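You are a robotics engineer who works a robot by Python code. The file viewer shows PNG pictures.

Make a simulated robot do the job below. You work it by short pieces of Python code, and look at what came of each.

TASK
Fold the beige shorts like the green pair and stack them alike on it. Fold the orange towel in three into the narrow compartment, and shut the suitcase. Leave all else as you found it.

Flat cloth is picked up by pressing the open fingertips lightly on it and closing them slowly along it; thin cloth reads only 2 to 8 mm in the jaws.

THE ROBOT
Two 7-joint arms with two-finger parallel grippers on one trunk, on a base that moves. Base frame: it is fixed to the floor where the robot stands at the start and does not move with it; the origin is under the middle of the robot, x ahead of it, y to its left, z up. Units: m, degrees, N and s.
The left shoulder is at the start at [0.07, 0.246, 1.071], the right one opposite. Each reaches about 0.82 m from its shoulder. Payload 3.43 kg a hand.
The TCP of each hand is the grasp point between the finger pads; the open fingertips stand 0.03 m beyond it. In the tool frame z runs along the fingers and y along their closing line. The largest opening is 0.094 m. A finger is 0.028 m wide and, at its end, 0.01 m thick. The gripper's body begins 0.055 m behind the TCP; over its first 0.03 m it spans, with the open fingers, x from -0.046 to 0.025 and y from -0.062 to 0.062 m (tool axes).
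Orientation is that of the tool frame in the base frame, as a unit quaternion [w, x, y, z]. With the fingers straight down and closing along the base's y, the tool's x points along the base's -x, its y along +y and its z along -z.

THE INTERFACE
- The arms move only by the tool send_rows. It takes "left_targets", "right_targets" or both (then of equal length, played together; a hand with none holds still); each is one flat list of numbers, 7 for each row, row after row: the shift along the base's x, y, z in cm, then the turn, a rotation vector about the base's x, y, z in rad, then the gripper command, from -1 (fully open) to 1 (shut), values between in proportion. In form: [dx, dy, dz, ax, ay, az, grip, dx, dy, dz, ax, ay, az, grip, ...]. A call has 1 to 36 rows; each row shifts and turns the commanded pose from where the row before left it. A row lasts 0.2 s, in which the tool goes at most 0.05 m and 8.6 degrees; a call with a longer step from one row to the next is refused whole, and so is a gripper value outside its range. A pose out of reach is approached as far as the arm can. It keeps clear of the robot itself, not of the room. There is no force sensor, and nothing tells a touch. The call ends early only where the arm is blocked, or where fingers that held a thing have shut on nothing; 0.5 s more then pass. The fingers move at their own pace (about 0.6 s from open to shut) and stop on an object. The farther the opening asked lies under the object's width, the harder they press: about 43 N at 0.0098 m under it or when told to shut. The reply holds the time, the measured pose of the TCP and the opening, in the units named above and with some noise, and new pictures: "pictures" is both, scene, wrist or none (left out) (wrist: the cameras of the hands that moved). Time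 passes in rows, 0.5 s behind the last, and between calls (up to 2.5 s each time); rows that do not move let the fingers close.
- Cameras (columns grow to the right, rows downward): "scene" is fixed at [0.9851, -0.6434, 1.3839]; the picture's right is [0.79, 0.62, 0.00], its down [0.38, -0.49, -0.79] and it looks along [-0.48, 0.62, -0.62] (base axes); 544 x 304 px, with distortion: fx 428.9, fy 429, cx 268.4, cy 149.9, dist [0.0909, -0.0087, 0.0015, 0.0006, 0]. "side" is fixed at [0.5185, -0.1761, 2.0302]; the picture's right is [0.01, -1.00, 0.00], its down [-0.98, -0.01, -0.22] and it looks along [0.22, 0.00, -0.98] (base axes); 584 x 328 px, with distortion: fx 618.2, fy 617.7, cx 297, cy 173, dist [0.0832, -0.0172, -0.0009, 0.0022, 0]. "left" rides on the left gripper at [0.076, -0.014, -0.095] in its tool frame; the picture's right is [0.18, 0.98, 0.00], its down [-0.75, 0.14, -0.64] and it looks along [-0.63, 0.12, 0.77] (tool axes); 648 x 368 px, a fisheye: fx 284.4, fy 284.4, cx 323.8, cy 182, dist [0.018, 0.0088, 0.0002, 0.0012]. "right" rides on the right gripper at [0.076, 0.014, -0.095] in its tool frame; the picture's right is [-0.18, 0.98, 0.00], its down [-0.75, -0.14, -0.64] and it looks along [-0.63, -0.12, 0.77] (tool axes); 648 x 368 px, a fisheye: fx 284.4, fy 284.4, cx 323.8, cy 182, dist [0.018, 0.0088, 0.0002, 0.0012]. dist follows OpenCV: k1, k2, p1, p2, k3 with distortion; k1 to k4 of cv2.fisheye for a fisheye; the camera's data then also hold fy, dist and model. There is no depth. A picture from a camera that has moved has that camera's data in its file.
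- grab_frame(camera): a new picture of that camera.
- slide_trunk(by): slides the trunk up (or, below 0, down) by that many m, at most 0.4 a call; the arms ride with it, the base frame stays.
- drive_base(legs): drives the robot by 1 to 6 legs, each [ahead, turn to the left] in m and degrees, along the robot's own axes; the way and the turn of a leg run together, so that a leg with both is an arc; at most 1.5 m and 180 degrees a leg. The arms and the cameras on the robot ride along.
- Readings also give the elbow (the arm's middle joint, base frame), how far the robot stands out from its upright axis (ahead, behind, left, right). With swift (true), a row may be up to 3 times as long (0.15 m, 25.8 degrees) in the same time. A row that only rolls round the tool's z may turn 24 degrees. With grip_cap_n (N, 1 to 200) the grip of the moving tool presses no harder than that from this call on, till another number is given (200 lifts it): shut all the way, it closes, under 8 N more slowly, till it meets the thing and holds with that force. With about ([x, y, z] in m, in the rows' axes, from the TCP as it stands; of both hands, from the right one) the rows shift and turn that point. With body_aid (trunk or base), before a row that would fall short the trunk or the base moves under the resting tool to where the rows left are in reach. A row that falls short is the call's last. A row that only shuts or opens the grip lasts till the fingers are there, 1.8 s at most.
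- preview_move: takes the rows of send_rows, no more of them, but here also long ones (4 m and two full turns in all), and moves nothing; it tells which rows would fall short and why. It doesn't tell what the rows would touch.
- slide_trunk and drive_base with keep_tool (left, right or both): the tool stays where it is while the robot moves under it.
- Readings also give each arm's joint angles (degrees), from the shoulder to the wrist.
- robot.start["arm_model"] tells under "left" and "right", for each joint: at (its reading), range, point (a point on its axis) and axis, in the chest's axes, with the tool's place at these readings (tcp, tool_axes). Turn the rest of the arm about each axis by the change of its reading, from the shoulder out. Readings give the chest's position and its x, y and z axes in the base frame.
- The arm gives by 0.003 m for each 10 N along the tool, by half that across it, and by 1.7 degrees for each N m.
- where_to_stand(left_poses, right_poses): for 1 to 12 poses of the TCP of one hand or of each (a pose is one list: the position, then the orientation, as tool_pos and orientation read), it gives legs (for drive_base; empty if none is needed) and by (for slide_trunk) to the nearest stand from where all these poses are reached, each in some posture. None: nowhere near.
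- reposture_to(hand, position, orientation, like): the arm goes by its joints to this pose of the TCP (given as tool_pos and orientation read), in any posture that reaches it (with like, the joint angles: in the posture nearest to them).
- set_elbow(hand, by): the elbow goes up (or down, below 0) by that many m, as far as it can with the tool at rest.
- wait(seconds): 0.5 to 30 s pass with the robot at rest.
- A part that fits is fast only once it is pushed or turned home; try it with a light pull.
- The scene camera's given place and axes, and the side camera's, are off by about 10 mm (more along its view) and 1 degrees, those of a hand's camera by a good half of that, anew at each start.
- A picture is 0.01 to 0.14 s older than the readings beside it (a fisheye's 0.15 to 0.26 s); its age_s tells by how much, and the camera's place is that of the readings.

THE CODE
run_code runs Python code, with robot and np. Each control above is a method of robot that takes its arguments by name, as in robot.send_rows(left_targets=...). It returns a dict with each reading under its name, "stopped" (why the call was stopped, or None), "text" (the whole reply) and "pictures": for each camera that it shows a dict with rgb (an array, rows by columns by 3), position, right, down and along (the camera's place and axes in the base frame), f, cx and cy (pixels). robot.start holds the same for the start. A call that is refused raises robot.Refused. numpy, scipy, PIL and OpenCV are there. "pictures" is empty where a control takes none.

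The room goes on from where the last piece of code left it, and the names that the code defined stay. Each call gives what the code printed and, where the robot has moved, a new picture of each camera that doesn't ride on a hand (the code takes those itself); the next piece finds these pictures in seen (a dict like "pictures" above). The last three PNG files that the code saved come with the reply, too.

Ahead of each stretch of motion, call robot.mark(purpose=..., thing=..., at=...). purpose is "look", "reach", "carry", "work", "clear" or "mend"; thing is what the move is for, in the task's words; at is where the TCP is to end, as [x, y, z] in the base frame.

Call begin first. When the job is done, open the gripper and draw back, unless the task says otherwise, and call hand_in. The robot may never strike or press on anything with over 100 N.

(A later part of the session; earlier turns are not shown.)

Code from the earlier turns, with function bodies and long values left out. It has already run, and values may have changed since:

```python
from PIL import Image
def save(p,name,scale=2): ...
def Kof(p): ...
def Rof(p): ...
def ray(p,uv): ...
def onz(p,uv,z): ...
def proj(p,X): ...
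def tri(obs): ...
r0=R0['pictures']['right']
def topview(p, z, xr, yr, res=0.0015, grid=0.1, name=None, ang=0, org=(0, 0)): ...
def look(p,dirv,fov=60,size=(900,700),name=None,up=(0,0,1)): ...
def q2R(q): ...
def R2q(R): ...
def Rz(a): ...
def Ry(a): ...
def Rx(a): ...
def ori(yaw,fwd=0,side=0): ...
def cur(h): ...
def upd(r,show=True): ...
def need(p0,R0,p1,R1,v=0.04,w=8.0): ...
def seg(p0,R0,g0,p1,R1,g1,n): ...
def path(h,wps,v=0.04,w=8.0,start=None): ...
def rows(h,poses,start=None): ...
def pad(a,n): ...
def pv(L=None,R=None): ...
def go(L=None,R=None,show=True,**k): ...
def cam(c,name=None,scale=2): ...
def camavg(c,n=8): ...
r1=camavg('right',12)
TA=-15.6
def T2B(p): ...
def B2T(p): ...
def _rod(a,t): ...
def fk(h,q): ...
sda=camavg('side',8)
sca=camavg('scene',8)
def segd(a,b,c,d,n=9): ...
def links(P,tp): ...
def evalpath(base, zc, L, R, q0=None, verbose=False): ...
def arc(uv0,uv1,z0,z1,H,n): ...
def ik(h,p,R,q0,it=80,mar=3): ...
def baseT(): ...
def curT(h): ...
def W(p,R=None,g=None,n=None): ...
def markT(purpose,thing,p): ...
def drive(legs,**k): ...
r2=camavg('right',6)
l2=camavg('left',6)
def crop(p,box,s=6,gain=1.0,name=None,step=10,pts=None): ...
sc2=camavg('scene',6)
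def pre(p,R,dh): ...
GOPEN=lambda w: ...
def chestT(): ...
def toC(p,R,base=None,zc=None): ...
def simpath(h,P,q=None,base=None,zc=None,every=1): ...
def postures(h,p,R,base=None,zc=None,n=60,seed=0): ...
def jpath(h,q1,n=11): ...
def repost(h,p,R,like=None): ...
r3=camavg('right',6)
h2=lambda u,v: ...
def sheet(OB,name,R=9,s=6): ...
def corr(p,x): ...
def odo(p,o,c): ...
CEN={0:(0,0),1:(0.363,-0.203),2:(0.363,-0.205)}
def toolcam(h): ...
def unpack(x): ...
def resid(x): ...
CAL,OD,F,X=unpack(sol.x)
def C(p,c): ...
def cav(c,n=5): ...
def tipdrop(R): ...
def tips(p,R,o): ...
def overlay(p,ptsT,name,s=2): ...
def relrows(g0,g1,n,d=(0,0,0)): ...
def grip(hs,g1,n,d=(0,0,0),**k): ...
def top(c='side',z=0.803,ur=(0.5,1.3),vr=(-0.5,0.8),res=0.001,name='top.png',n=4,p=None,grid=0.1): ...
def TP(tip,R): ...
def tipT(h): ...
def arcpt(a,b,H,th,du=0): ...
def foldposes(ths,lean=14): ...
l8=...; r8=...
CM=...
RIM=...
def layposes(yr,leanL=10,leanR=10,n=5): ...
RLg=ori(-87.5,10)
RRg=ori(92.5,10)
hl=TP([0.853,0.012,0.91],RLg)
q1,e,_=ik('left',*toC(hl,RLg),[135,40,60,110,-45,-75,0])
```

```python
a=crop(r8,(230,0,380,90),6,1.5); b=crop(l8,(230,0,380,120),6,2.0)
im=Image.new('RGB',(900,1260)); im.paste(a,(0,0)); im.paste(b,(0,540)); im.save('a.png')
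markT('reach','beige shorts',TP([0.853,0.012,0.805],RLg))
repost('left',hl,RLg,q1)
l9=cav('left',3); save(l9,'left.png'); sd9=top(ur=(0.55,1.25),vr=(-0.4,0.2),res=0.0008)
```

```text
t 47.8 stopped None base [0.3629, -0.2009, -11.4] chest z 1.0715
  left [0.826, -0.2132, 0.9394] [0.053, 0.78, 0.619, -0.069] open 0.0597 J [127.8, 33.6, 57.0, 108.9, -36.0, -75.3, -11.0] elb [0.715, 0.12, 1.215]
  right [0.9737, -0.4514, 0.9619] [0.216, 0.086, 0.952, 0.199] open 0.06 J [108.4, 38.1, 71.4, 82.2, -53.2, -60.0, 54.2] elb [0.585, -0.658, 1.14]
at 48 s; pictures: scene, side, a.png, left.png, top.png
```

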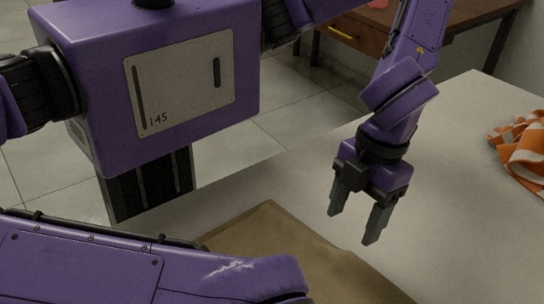

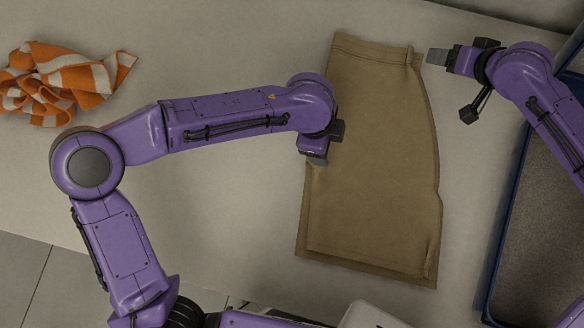

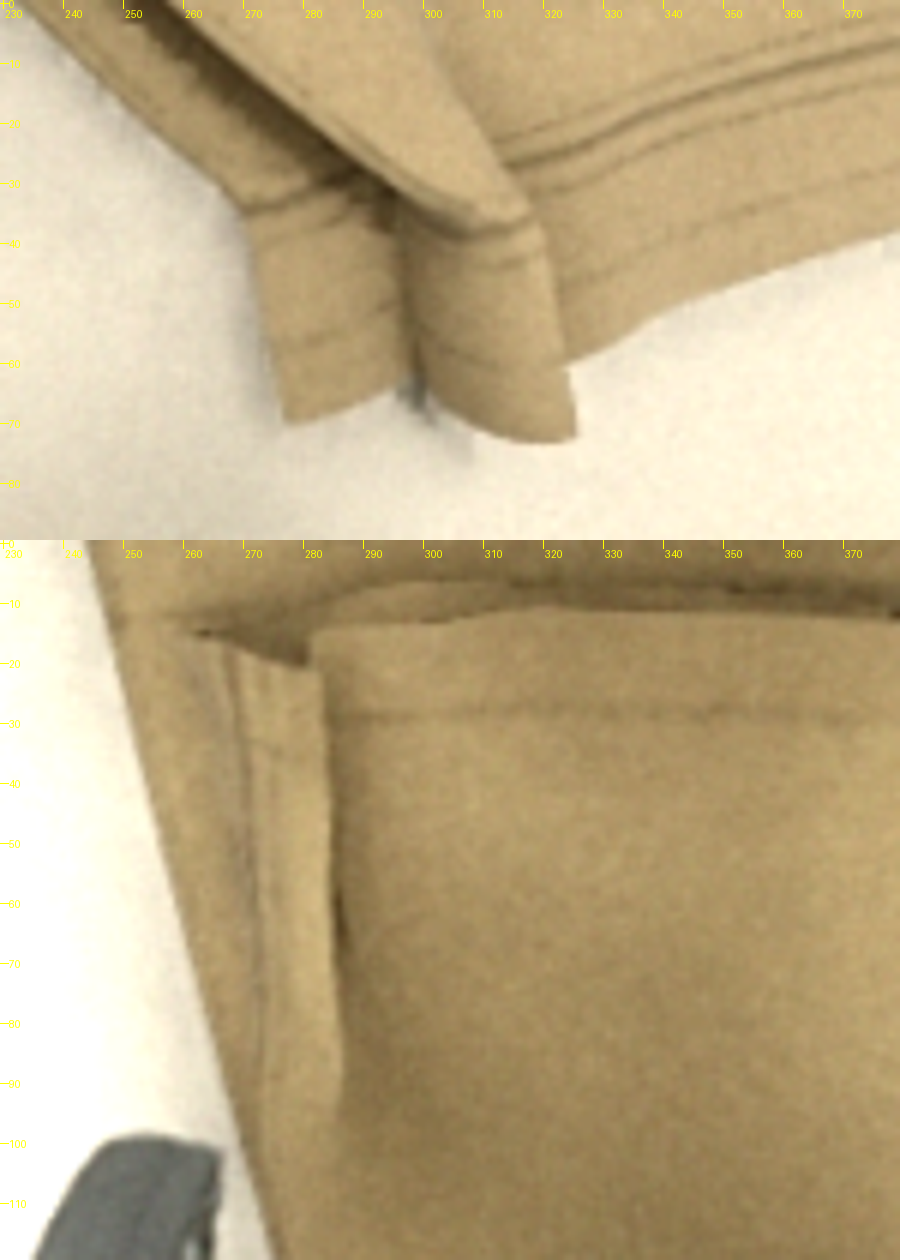

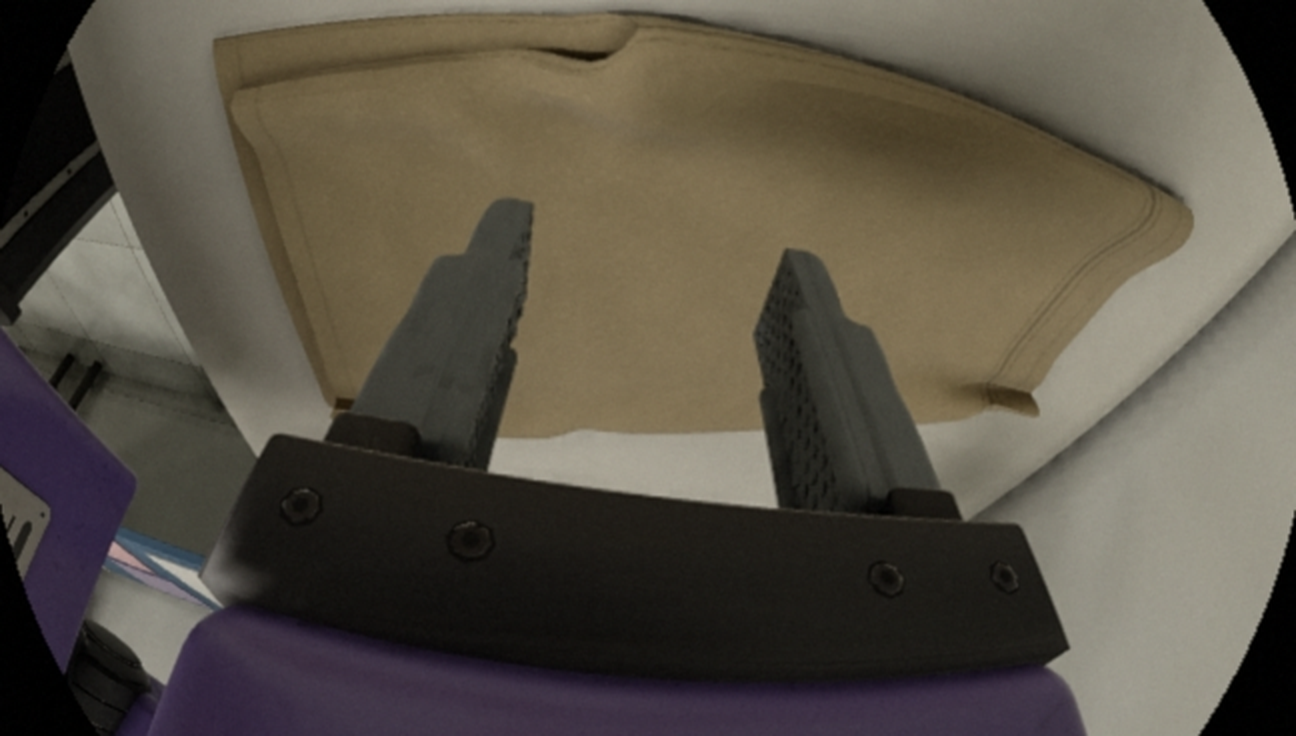

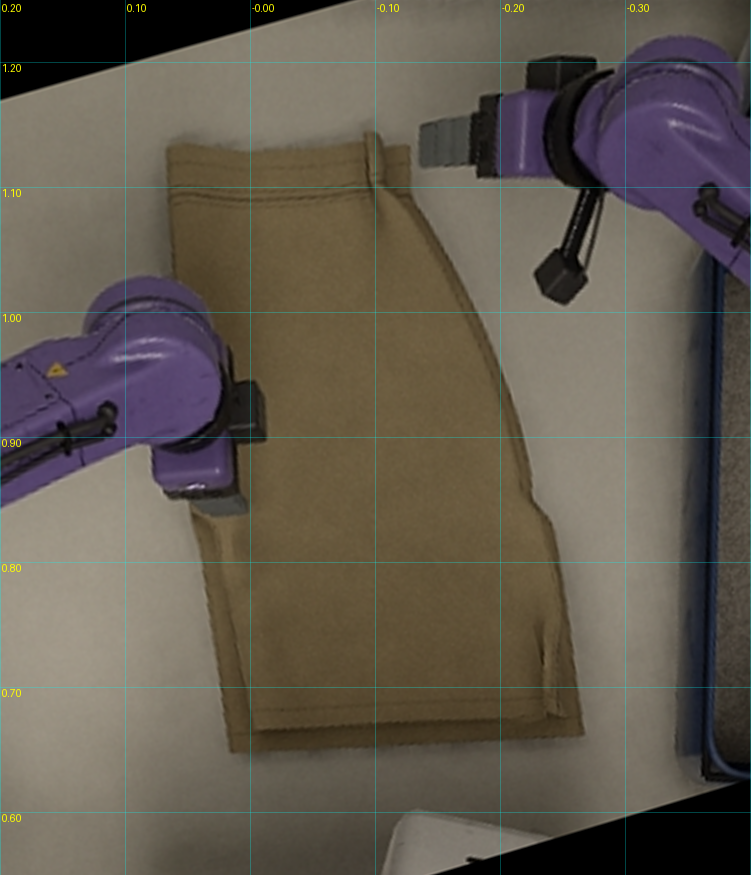

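```python
def onc(uv,zc,R):  # TCP such that the fingertip middle is over uv and its lowest corner at zc
    p=TP([uv[0],uv[1],0],R); p[2]=zc+tipdrop(R); return p
RLg=ori(-87.5,8); RRg=ori(92.5,8)
gl=onc((0.849,0.0),0.801,RLg); gr=onc((0.857,-0.187),0.801,RRg)
G7=GOPEN(0.07)
PR=path('right',[W([0.93,-0.205,0.94],ori(60,10),G7,7),W(gr+[0,0,0.035],RRg,None,5),W(gr+[0,0,0.01],None,None,2),W(gr,None,None,2)])
PL=path('left',[W(gl+[0,0,0.035],RLg,G7,12),W(gl+[0,0,0.01],None,None,2),W(gl,None,None,2)])
r=pv(PL,PR)
if 'every row' in r['text']:
    markT('reach','beige shorts',gr); go(PL,PR)
    r10=cav('right',2); save(r10,'right.png'); l10=cav('left',2); save(l10,'left.png')
```

```text
rows 16 every row is in reach
t 51.5 stopped None base [0.3629, -0.2009, -11.4] chest z 1.0703
  left [0.8191, -0.2235, 0.8356] [0.045, 0.781, 0.62, -0.054] open 0.0688 J [118.2, 27.4, 51.5, 108.9, -51.0, -62.0, -9.2] elb [0.742, 0.087, 1.18]
  right [0.7741, -0.4137, 0.8358] [0.056, -0.624, 0.778, 0.044] open 0.0707 J [100.1, 47.2, 71.2, 114.8, -61.7, -82.0, 0.3] elb [0.558, -0.69, 1.099]
  err left [0.0004 0.0007 0.0031] 0.2
  err right [-0.0001  0.0009  0.0033] 0.6
at 52 s; pictures: scene, side, right.png, left.png
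```

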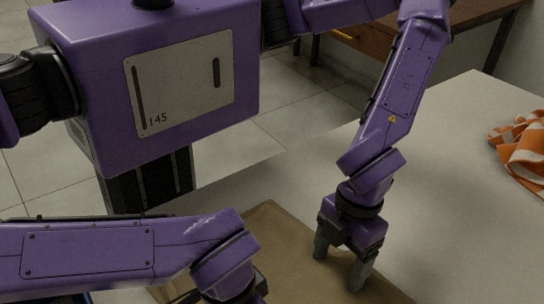

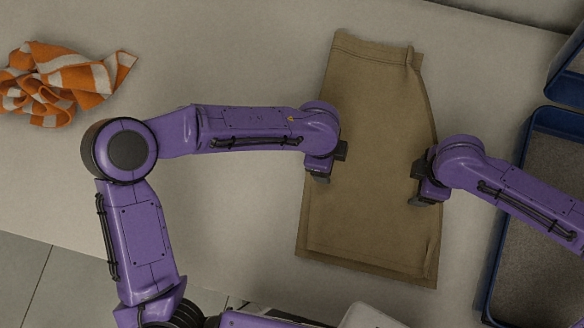

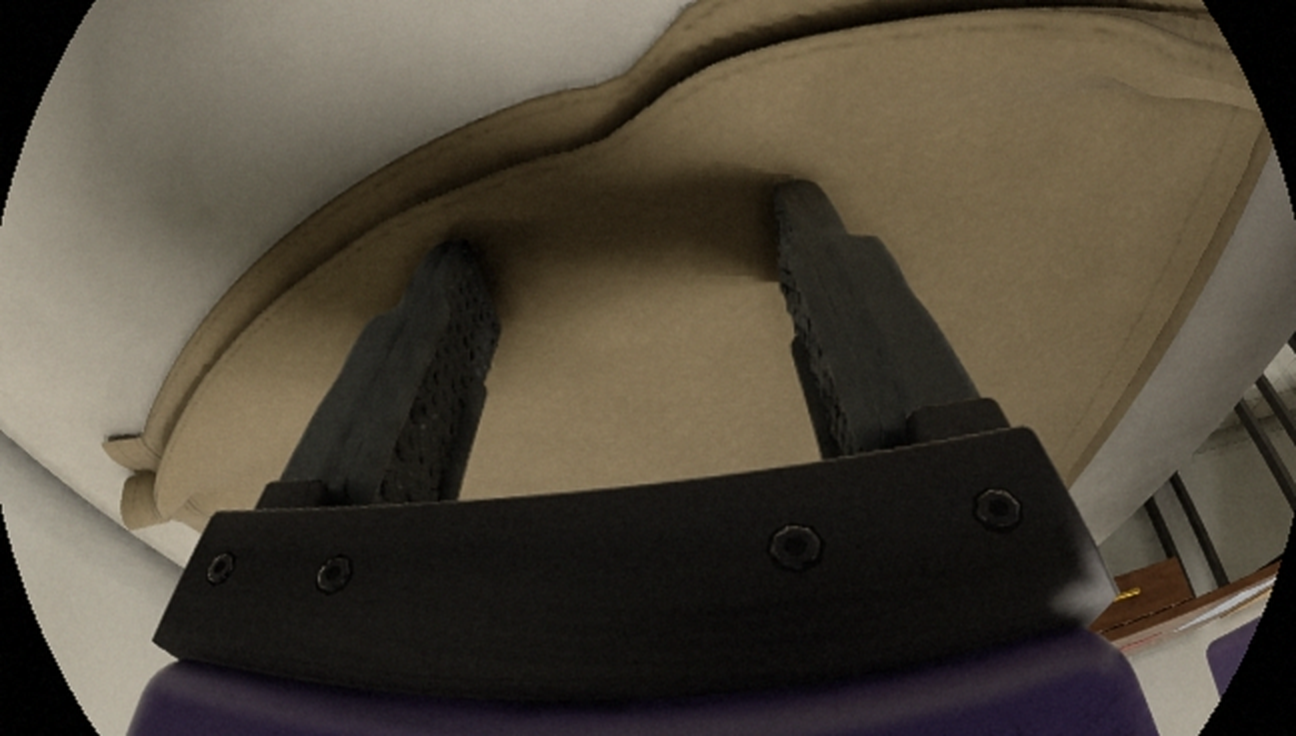

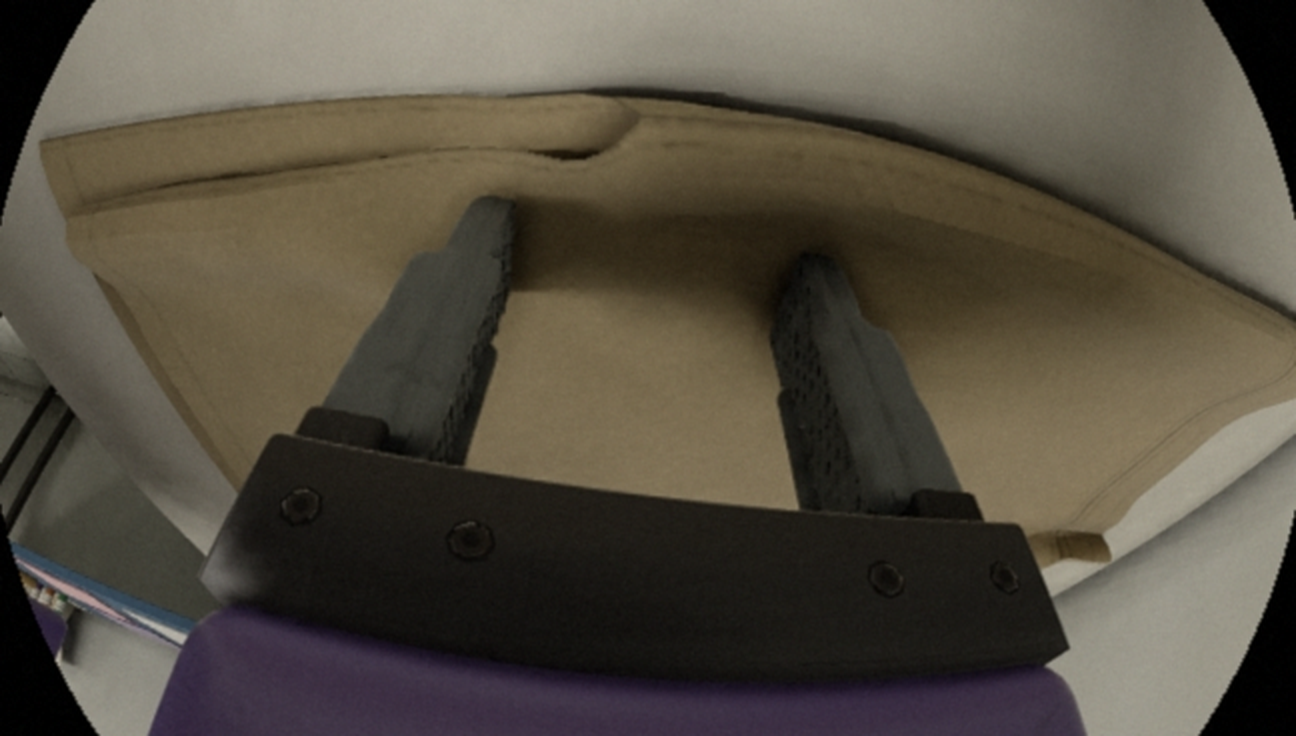

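```python
markT('work','beige shorts',gr)
grip(['left','right'],1,10,d=(0,0,-0.001))
r10=cav('right',2); save(r10,'right.png'); l10=cav('left',2); save(l10,'left.png')
```

```text
t 59.0 stopped None base [0.3629, -0.2009, -11.4] chest z 1.0701
  left [0.8178, -0.2238, 0.8356] [0.044, 0.78, 0.622, -0.053] open 0.0087 J [118.3, 27.1, 51.3, 108.8, -50.7, -62.1, -8.9] elb [0.742, 0.086, 1.181]
  right [0.7736, -0.4129, 0.8362] [0.057, -0.623, 0.779, 0.041] open 0.0076 J [100.3, 47.2, 71.0, 115.1, -62.0, -81.8, 0.5] elb [0.558, -0.69, 1.099]
at 59 s; pictures: scene, side, right.png, left.png
```

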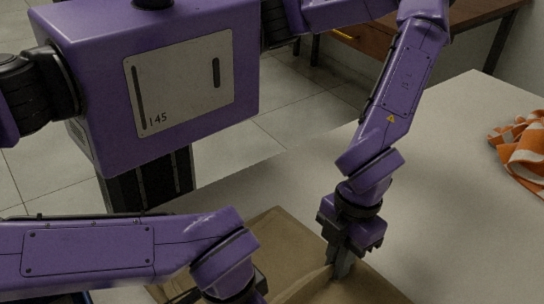

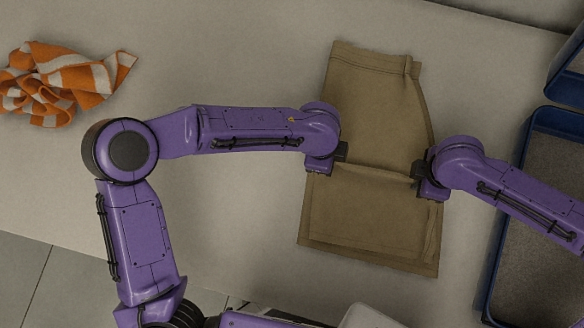

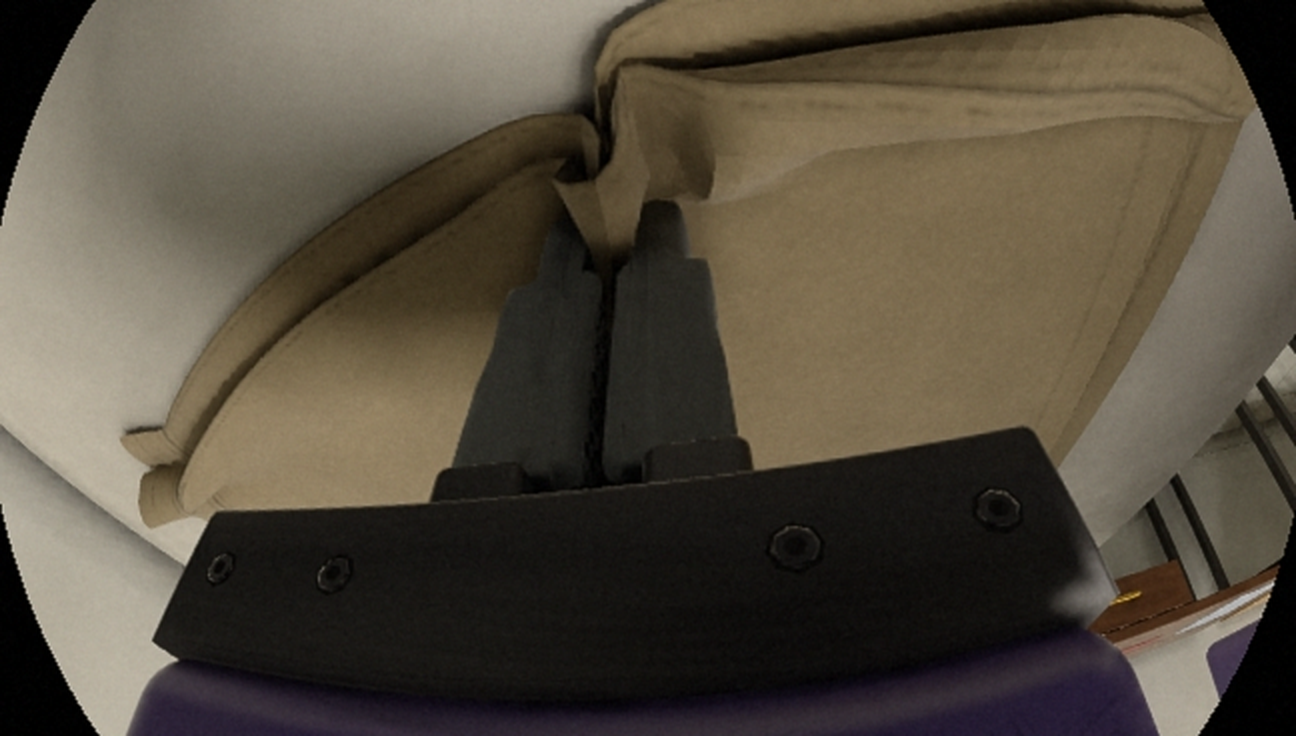

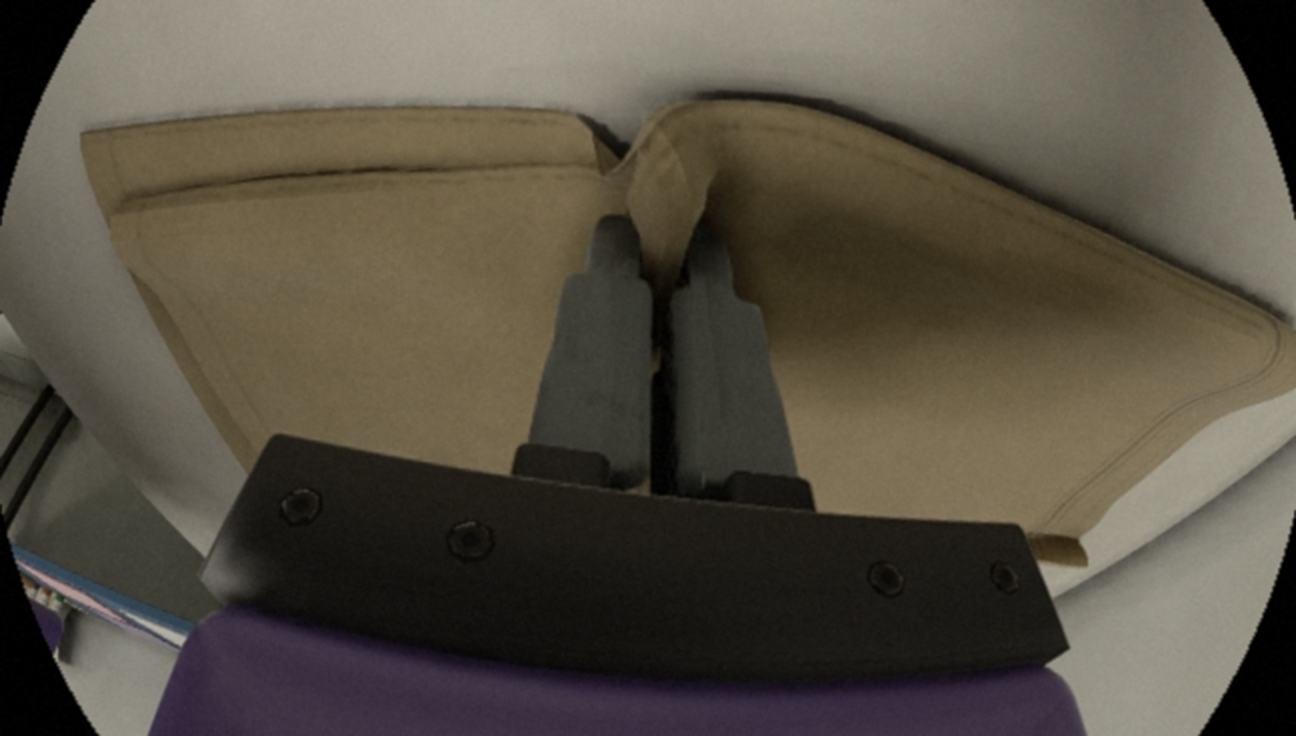

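```python
pl,Rl=curT('left'); pr,Rr=curT('right')
PL=path('left',[W(pl+[0,0,0.03],None,None,2),W(pl+[0,0,0.225],None,None,8)]); PR=path('right',[W(pr+[0,0,0.03],None,None,2),W(pr+[0,0,0.225],None,None,8)])
r=pv(PL,PR)
if 'every row' in r['text']:
    markT('carry','beige shorts',[0.728,-0.673,0.87]); go(PL,PR)
    r11=cav('right',1); save(r11,'right.png'); l11=cav('left',1); save(l11,'left.png')
a=crop(sca,(50,30,220,240),3,3.0,step=20); b=crop(sc2,(80,120,250,240),3,3.0,step=20)
im=Image.new('RGB',(1020,630)); im.paste(a,(0,0)); im.paste(b,(510,0)); im.save('a.png')
print('blue table leg',B2T(onz(CM['r2'],h2(355,160),0)),B2T(tri([(CM['r2'],h2(207,92)),(CM['r1'],h2(97,145))])[0]))
print('lid',B2T(tri([(CM['r2'],h2(1140,682)),(CM['r1'],h2(1150,672))])[0]))
```

```text
rows 10 every row is in reach
t 61.5 stopped None base [0.3629, -0.2009, -11.4] chest z 1.0705
  left [0.8188, -0.2236, 1.0568] [0.042, 0.78, 0.622, -0.053] open 0.0084 J [139.1, 29.6, 61.5, 100.7, -17.3, -92.4, -6.8] elb [0.684, 0.107, 1.261]
  right [0.774, -0.414, 1.0573] [0.056, -0.624, 0.779, 0.042] open 0.0072 J [124.3, 44.9, 79.6, 106.8, -24.5, -108.7, 7.7] elb [0.534, -0.676, 1.193]
  err left [ 0.001   0.0002 -0.0038] 0.2
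  err right [ 0.0004 -0.0011 -0.0039] 0.2
blue table leg [[ 0.2562 -1.7657  0.    ]] [ 0.287  -1.102   0.7687]
lid [ 0.0641 -0.5463  1.2205]
at 62 s; pictures: scene, side, right.png, left.png, a.png
```

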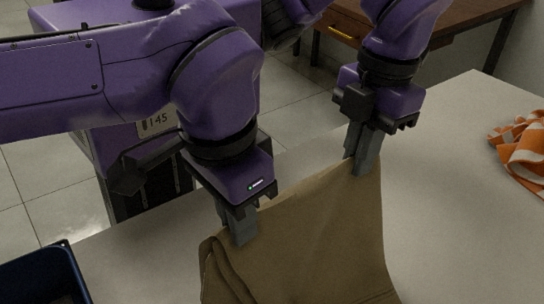

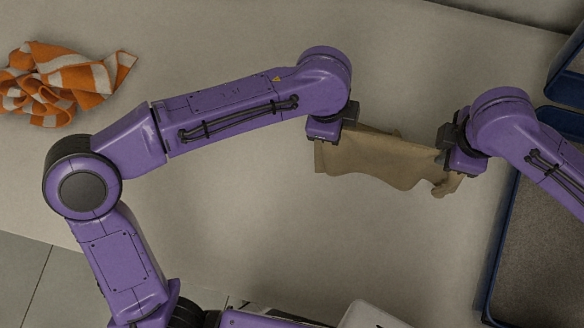

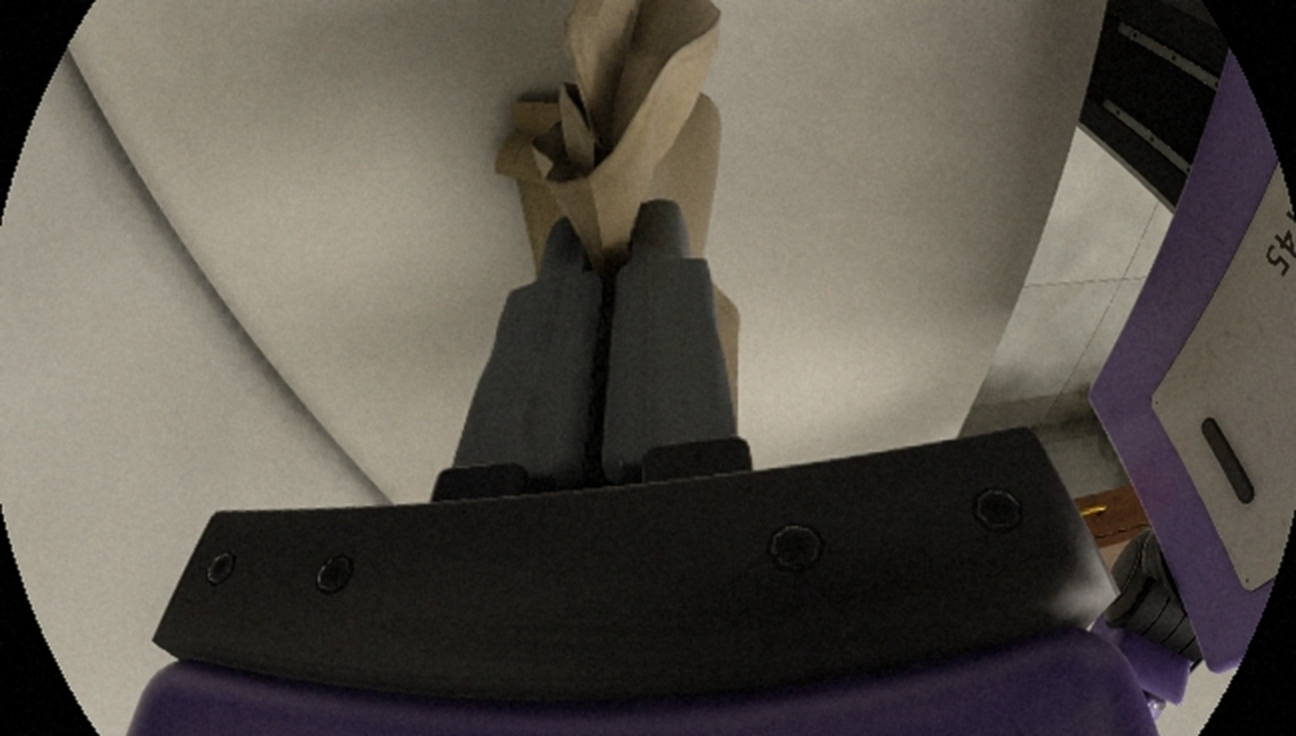

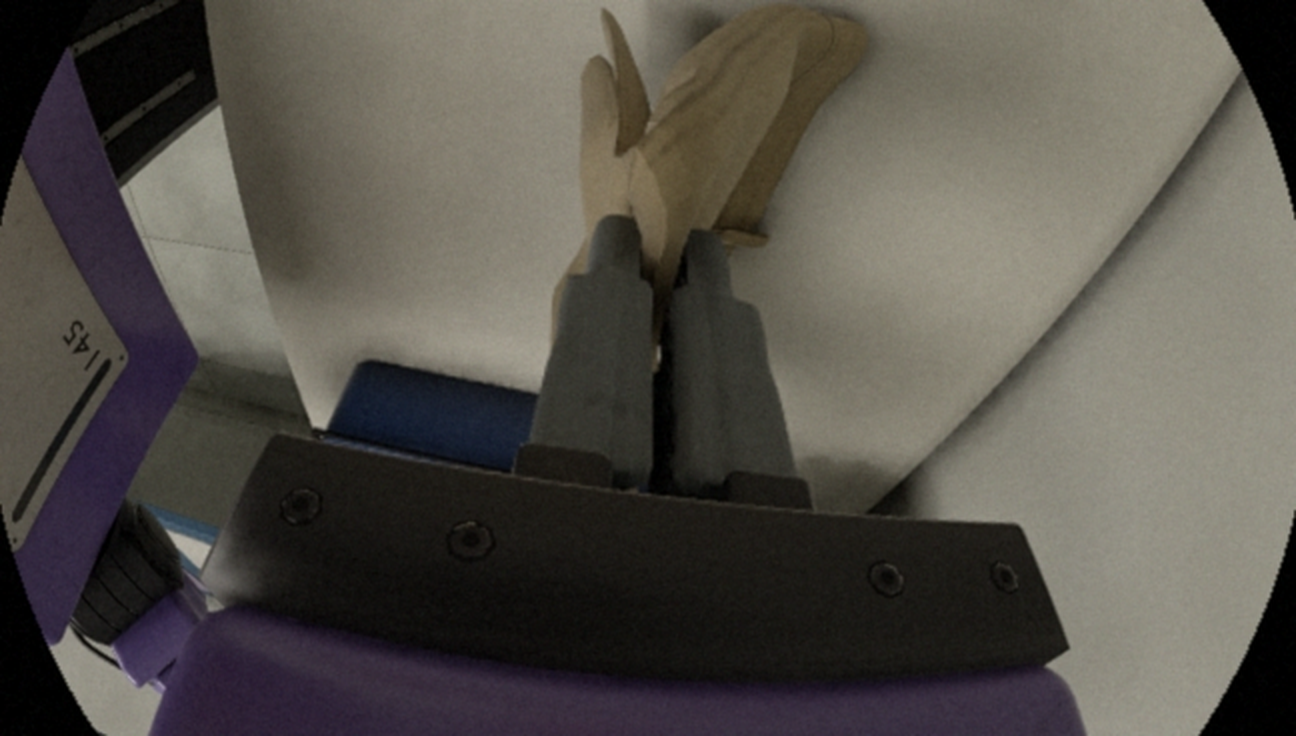

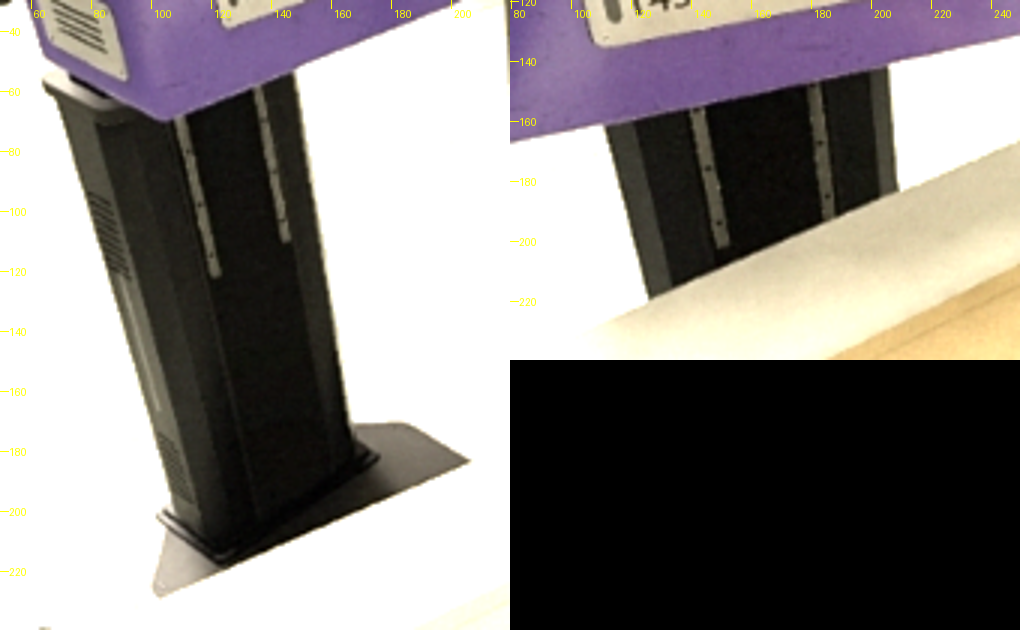

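```python
def trunk(by,**k):
    r=robot.slide_trunk(by=by,**k); upd(r); print('trunk left',r['trunk travel left (down, up)'])
    if r['stopped']: print(r['text'])
    return r
trunk(0.175)
def planeline(p,uv,b):
    o=np.array(p['position']);d=ray(p,uv)[0];Rb=Rz(b[2]);o=Rb.inv().apply(o-[b[0],b[1],0]);d=Rb.inv().apply(d)
    return [(round(x,2),round(float(o[1]+d[1]/d[0]*(x-o[0])),3),round(float(o[2]+d[2]/d[0]*(x-o[0])),2)) for x in(-0.25,-0.2,-0.15,-0.1,-0.05)]
for uv in((83,120),(97,120),(120,120),(145,110),(157,120)): print('sc0',uv,planeline(C(sca,'scene'),uv,(0.0019,-0.0027,0.1)))
for uv in((114,170),(150,200),(185,190),(206,160)): print('sc2',uv,planeline(C(sc2,'scene'),uv,(0.3627,-0.2027,-29.2)))
r11=cav('right',1); save(r11,'right.png'); l11=cav('left',1); save(l11,'left.png')
```

```text
t 66.7 stopped None base [0.3629, -0.2009, -11.4] chest z 1.246
  left [0.8193, -0.2238, 1.2307] [0.042, 0.78, 0.622, -0.053] open 0.0084 J [138.4, 29.8, 62.2, 100.8, -17.8, -92.7, -6.3] elb [0.686, 0.107, 1.434]
  right [0.7744, -0.4142, 1.2307] [0.055, -0.624, 0.778, 0.042] open 0.0072 J [124.2, 45.0, 79.4, 106.9, -24.8, -108.5, 7.5] elb [0.534, -0.676, 1.368]
trunk left [-0.826, 0.014]
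sc0 (83, 120) [(-0.25, -0.063, 0.54), (-0.2, -0.087, 0.58), (-0.15, -0.111, 0.61), (-0.1, -0.135, 0.65), (-0.05, -0.159, 0.68)]
sc0 (97, 120) [(-0.25, -0.016, 0.52), (-0.2, -0.042, 0.55), (-0.15, -0.067, 0.59), (-0.1, -0.093, 0.63), (-0.05, -0.119, 0.66)]
sc0 (120, 120) [(-0.25, 0.069, 0.48), (-0.2, 0.04, 0.51), (-0.15, 0.011, 0.55), (-0.1, -0.018, 0.59), (-0.05, -0.047, 0.63)]
sc0 (145, 110) [(-0.25, 0.181, 0.47), (-0.2, 0.148, 0.5), (-0.15, 0.114, 0.54), (-0.1, 0.08, 0.58), (-0.05, 0.047, 0.62)]
sc0 (157, 120) [(-0.25, 0.229, 0.4), (-0.2, 0.193, 0.44), (-0.15, 0.158, 0.48), (-0.1, 0.122, 0.52), (-0.05, 0.087, 0.56)]
sc2 (114, 170) [(-0.25, -0.113, 0.58), (-0.2, -0.112, 0.62), (-0.15, -0.111, 0.66), (-0.1, -0.109, 0.7), (-0.05, -0.108, 0.74)]
sc2 (150, 200) [(-0.25, -0.033, 0.44), (-0.2, -0.035, 0.48), (-0.15, -0.038, 0.53), (-0.1, -0.041, 0.58), (-0.05, -0.043, 0.63)]
sc2 (185, 190) [(-0.25, 0.077, 0.44), (-0.2, 0.069, 0.49), (-0.15, 0.061, 0.54), (-0.1, 0.053, 0.58), (-0.05, 0.045, 0.63)]
sc2 (206, 160) [(-0.25, 0.151, 0.55), (-0.2, 0.139, 0.59), (-0.15, 0.127, 0.63), (-0.1, 0.116, 0.67), (-0.05, 0.104, 0.71)]
at 68 s; pictures: scene, side, right.png, left.png
```

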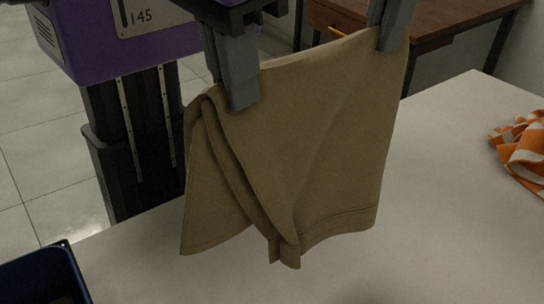

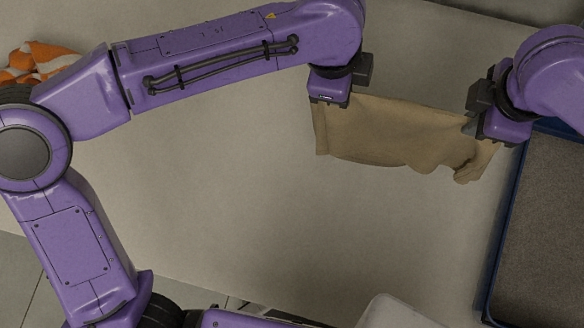

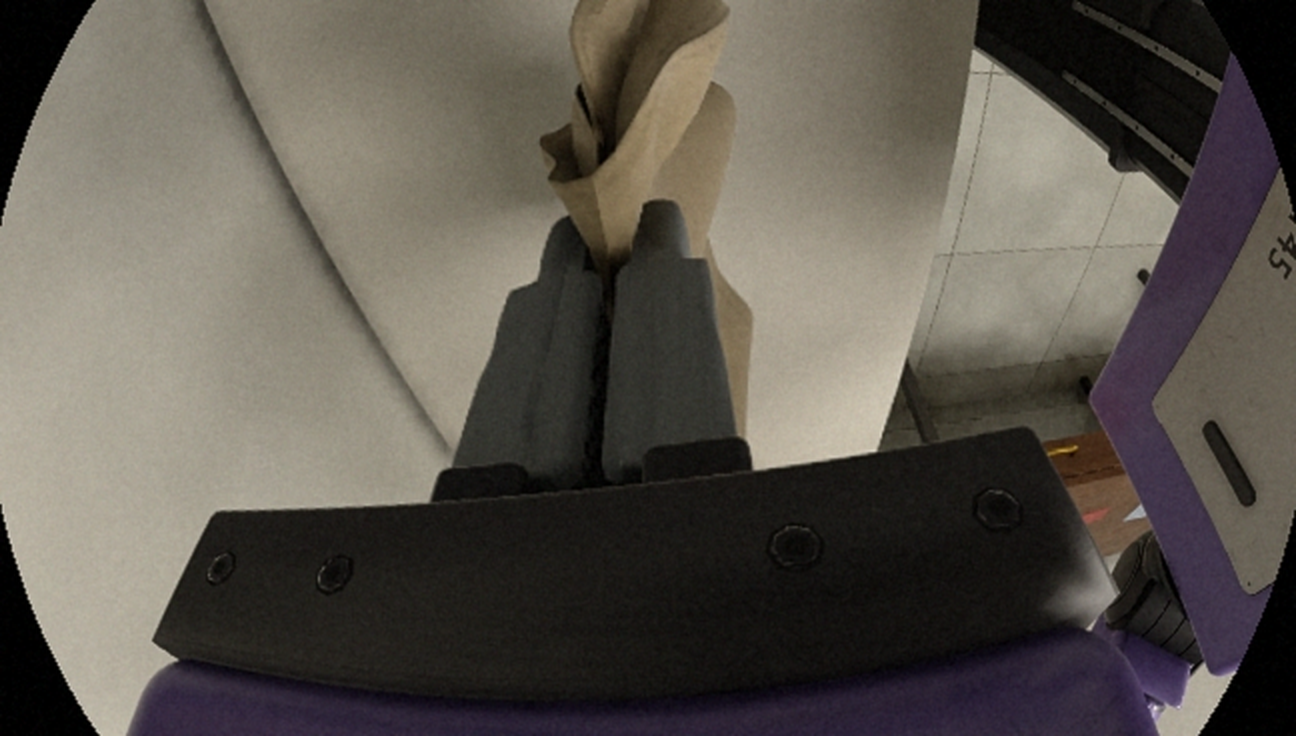

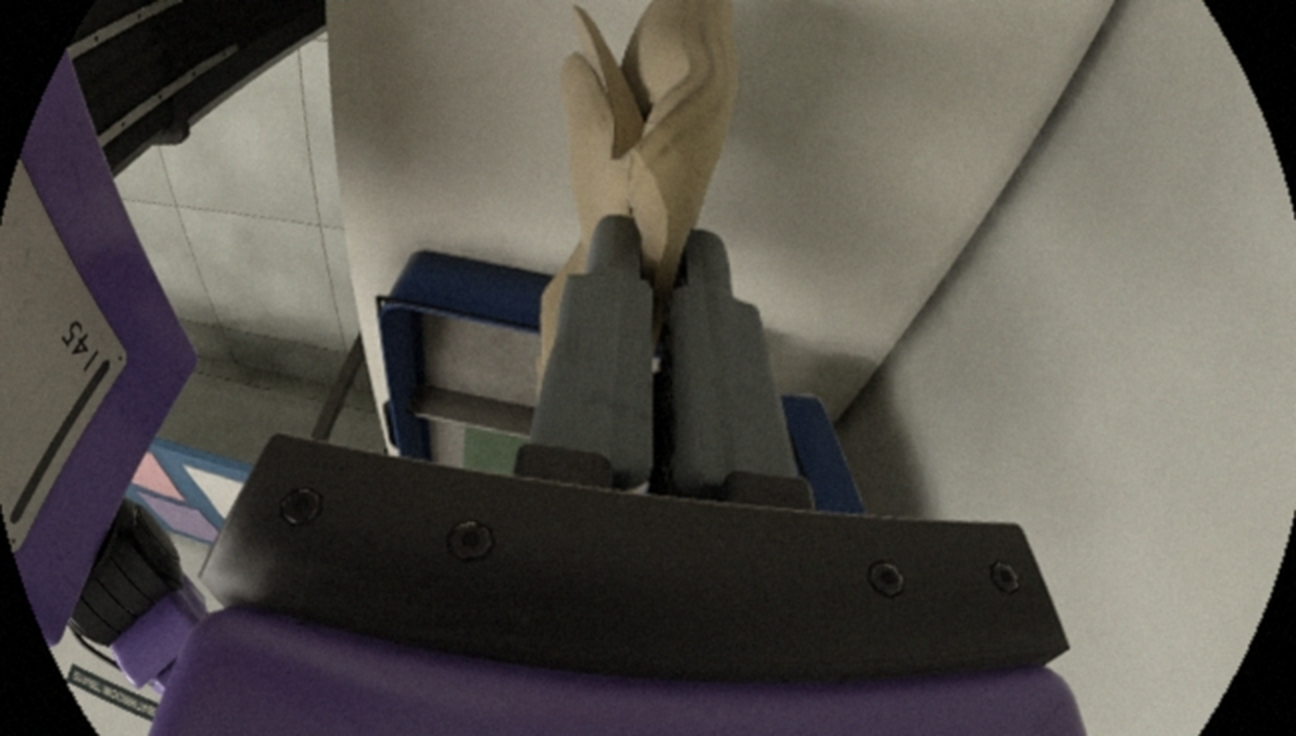

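```python
def onu(p,uv,u):
    o=B2T(p['position']);d=B2T(ray(p,uv)); t=(u-o[0])/d[:,0]; return o+d*t[:,None]
s11=cav('scene',3); print(onu(s11,[(298,268),(271,262),(372,226),(181,254)],0.862), tipT('left'),tipT('right'))
def simdrive(legs,b=None):
    b=baseT() if b is None else np.array(b,float); mx=0
    for a,t in legs:
        for k in range(20):
            b=b+[a/20*np.cos(np.radians(b[2]+t/40)),a/20*np.sin(np.radians(b[2]+t/40)),t/20]
            c=Rz(b[2]).apply([[x,y,0] for x in(-0.075,-0.24) for y in(-0.125,0.125)]); mx=max(mx,b[0]+c[:,0].max())
        print(b.round(3))
    print('column max u',round(mx,3)); return b
legs=[[-0.17,-92],[0.35,0],[0.25,66]]; simdrive(legs)
```

```text
[[ 0.862  -0.0988  0.9039]
 [ 0.862  -0.1472  0.9521]
 [ 0.862   0.0488  0.8979]
 [ 0.862  -0.262   1.0492]] [0.8495 0.0007 1.201 ] [ 0.8571 -0.1865  1.201 ]
[  0.29    0.006 -87.8  ]
[  0.303  -0.344 -87.8  ]
[  0.44   -0.537 -21.8  ]
column max u 0.425
at 71 s; pictures: none, as the robot has not moved
```

```python
pts=[tipT('left'),tipT('right')]+[[u,0.055,z] for u in(0.85,0.88) for z in(0.90,0.93,0.96)]
overlay(s11,np.array(pts),'a.png'); overlay(l11,np.array(pts),'b.png')
print(B2T(tri([(s11,(372,226)),(l11,h2(720,30))])[0]))
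```

```text
[0.8869 0.005  0.9491]
at 71 s; pictures: a.png, b.png
```

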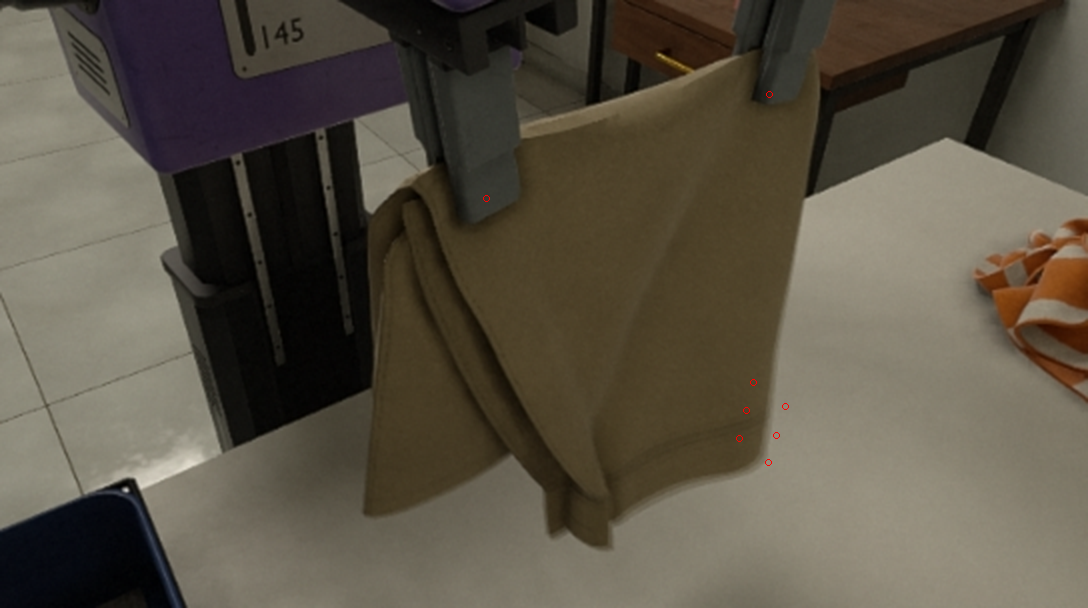

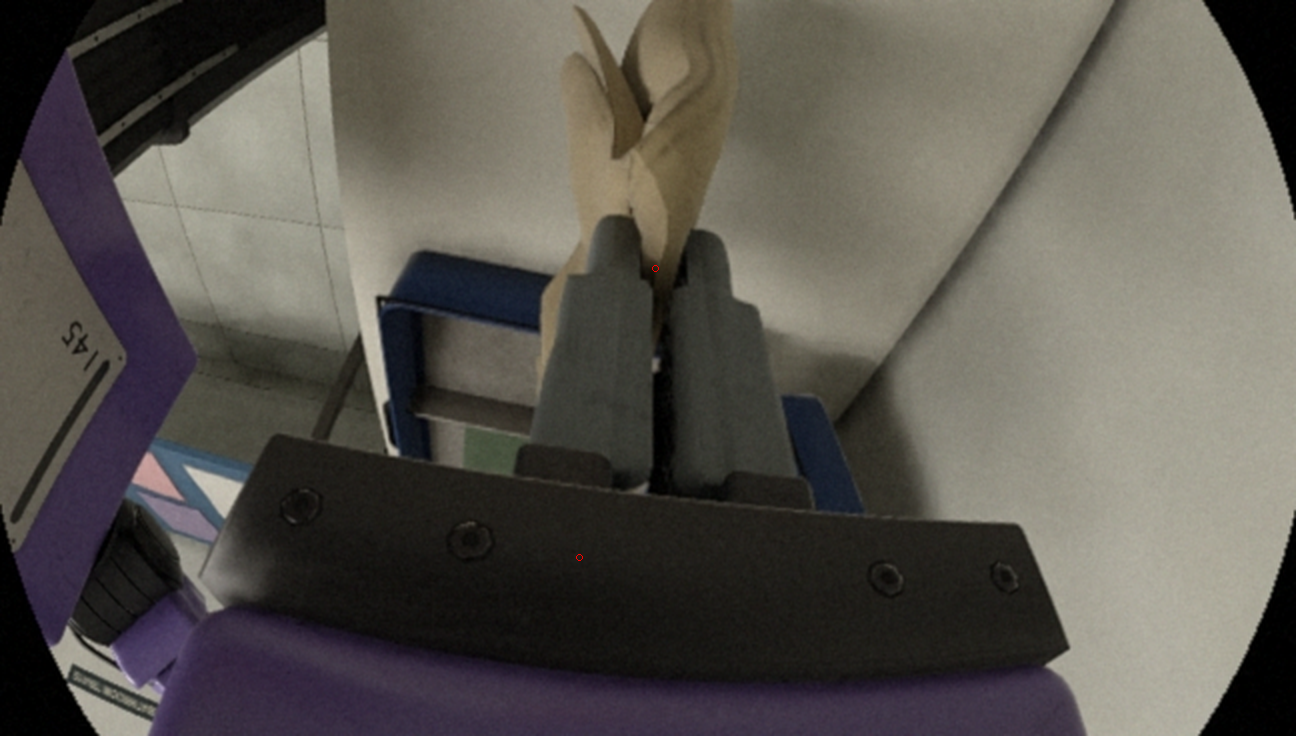

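```python
markT('carry','beige shorts',[0.728,-0.673,0.87])
drive([[-0.18,-92],[0.36,0],[0.25,66]])
print(tipT('left'),tipT('right'))
r12=cav('right',3); save(r12,'right.png'); l12=cav('left',3); save(l12,'left.png')
```

```text
t 80.0 stopped None base [0.2915, -0.6428, -35.2] chest z 1.2459
  left [0.6964, -0.8488, 1.2312] [0.033, 0.892, 0.446, -0.061] open 0.008 J [138.6, 30.0, 62.1, 101.1, -18.1, -92.2, -6.5] elb [0.711, -0.491, 1.435]
  right [0.5794, -1.004, 1.2318] [0.063, -0.449, 0.891, 0.031] open 0.0068 J [124.5, 44.7, 79.2, 106.6, -24.5, -108.4, 7.4] elb [0.255, -1.145, 1.369]
baseT [  0.4536  -0.5407 -19.6   ] stands [0.5, 0.27, 0.44, 0.5]
[ 0.8976 -0.6342  1.2015] [ 0.8296 -0.8073  1.2021]
at 81 s; pictures: scene, side, right.png, left.png
```

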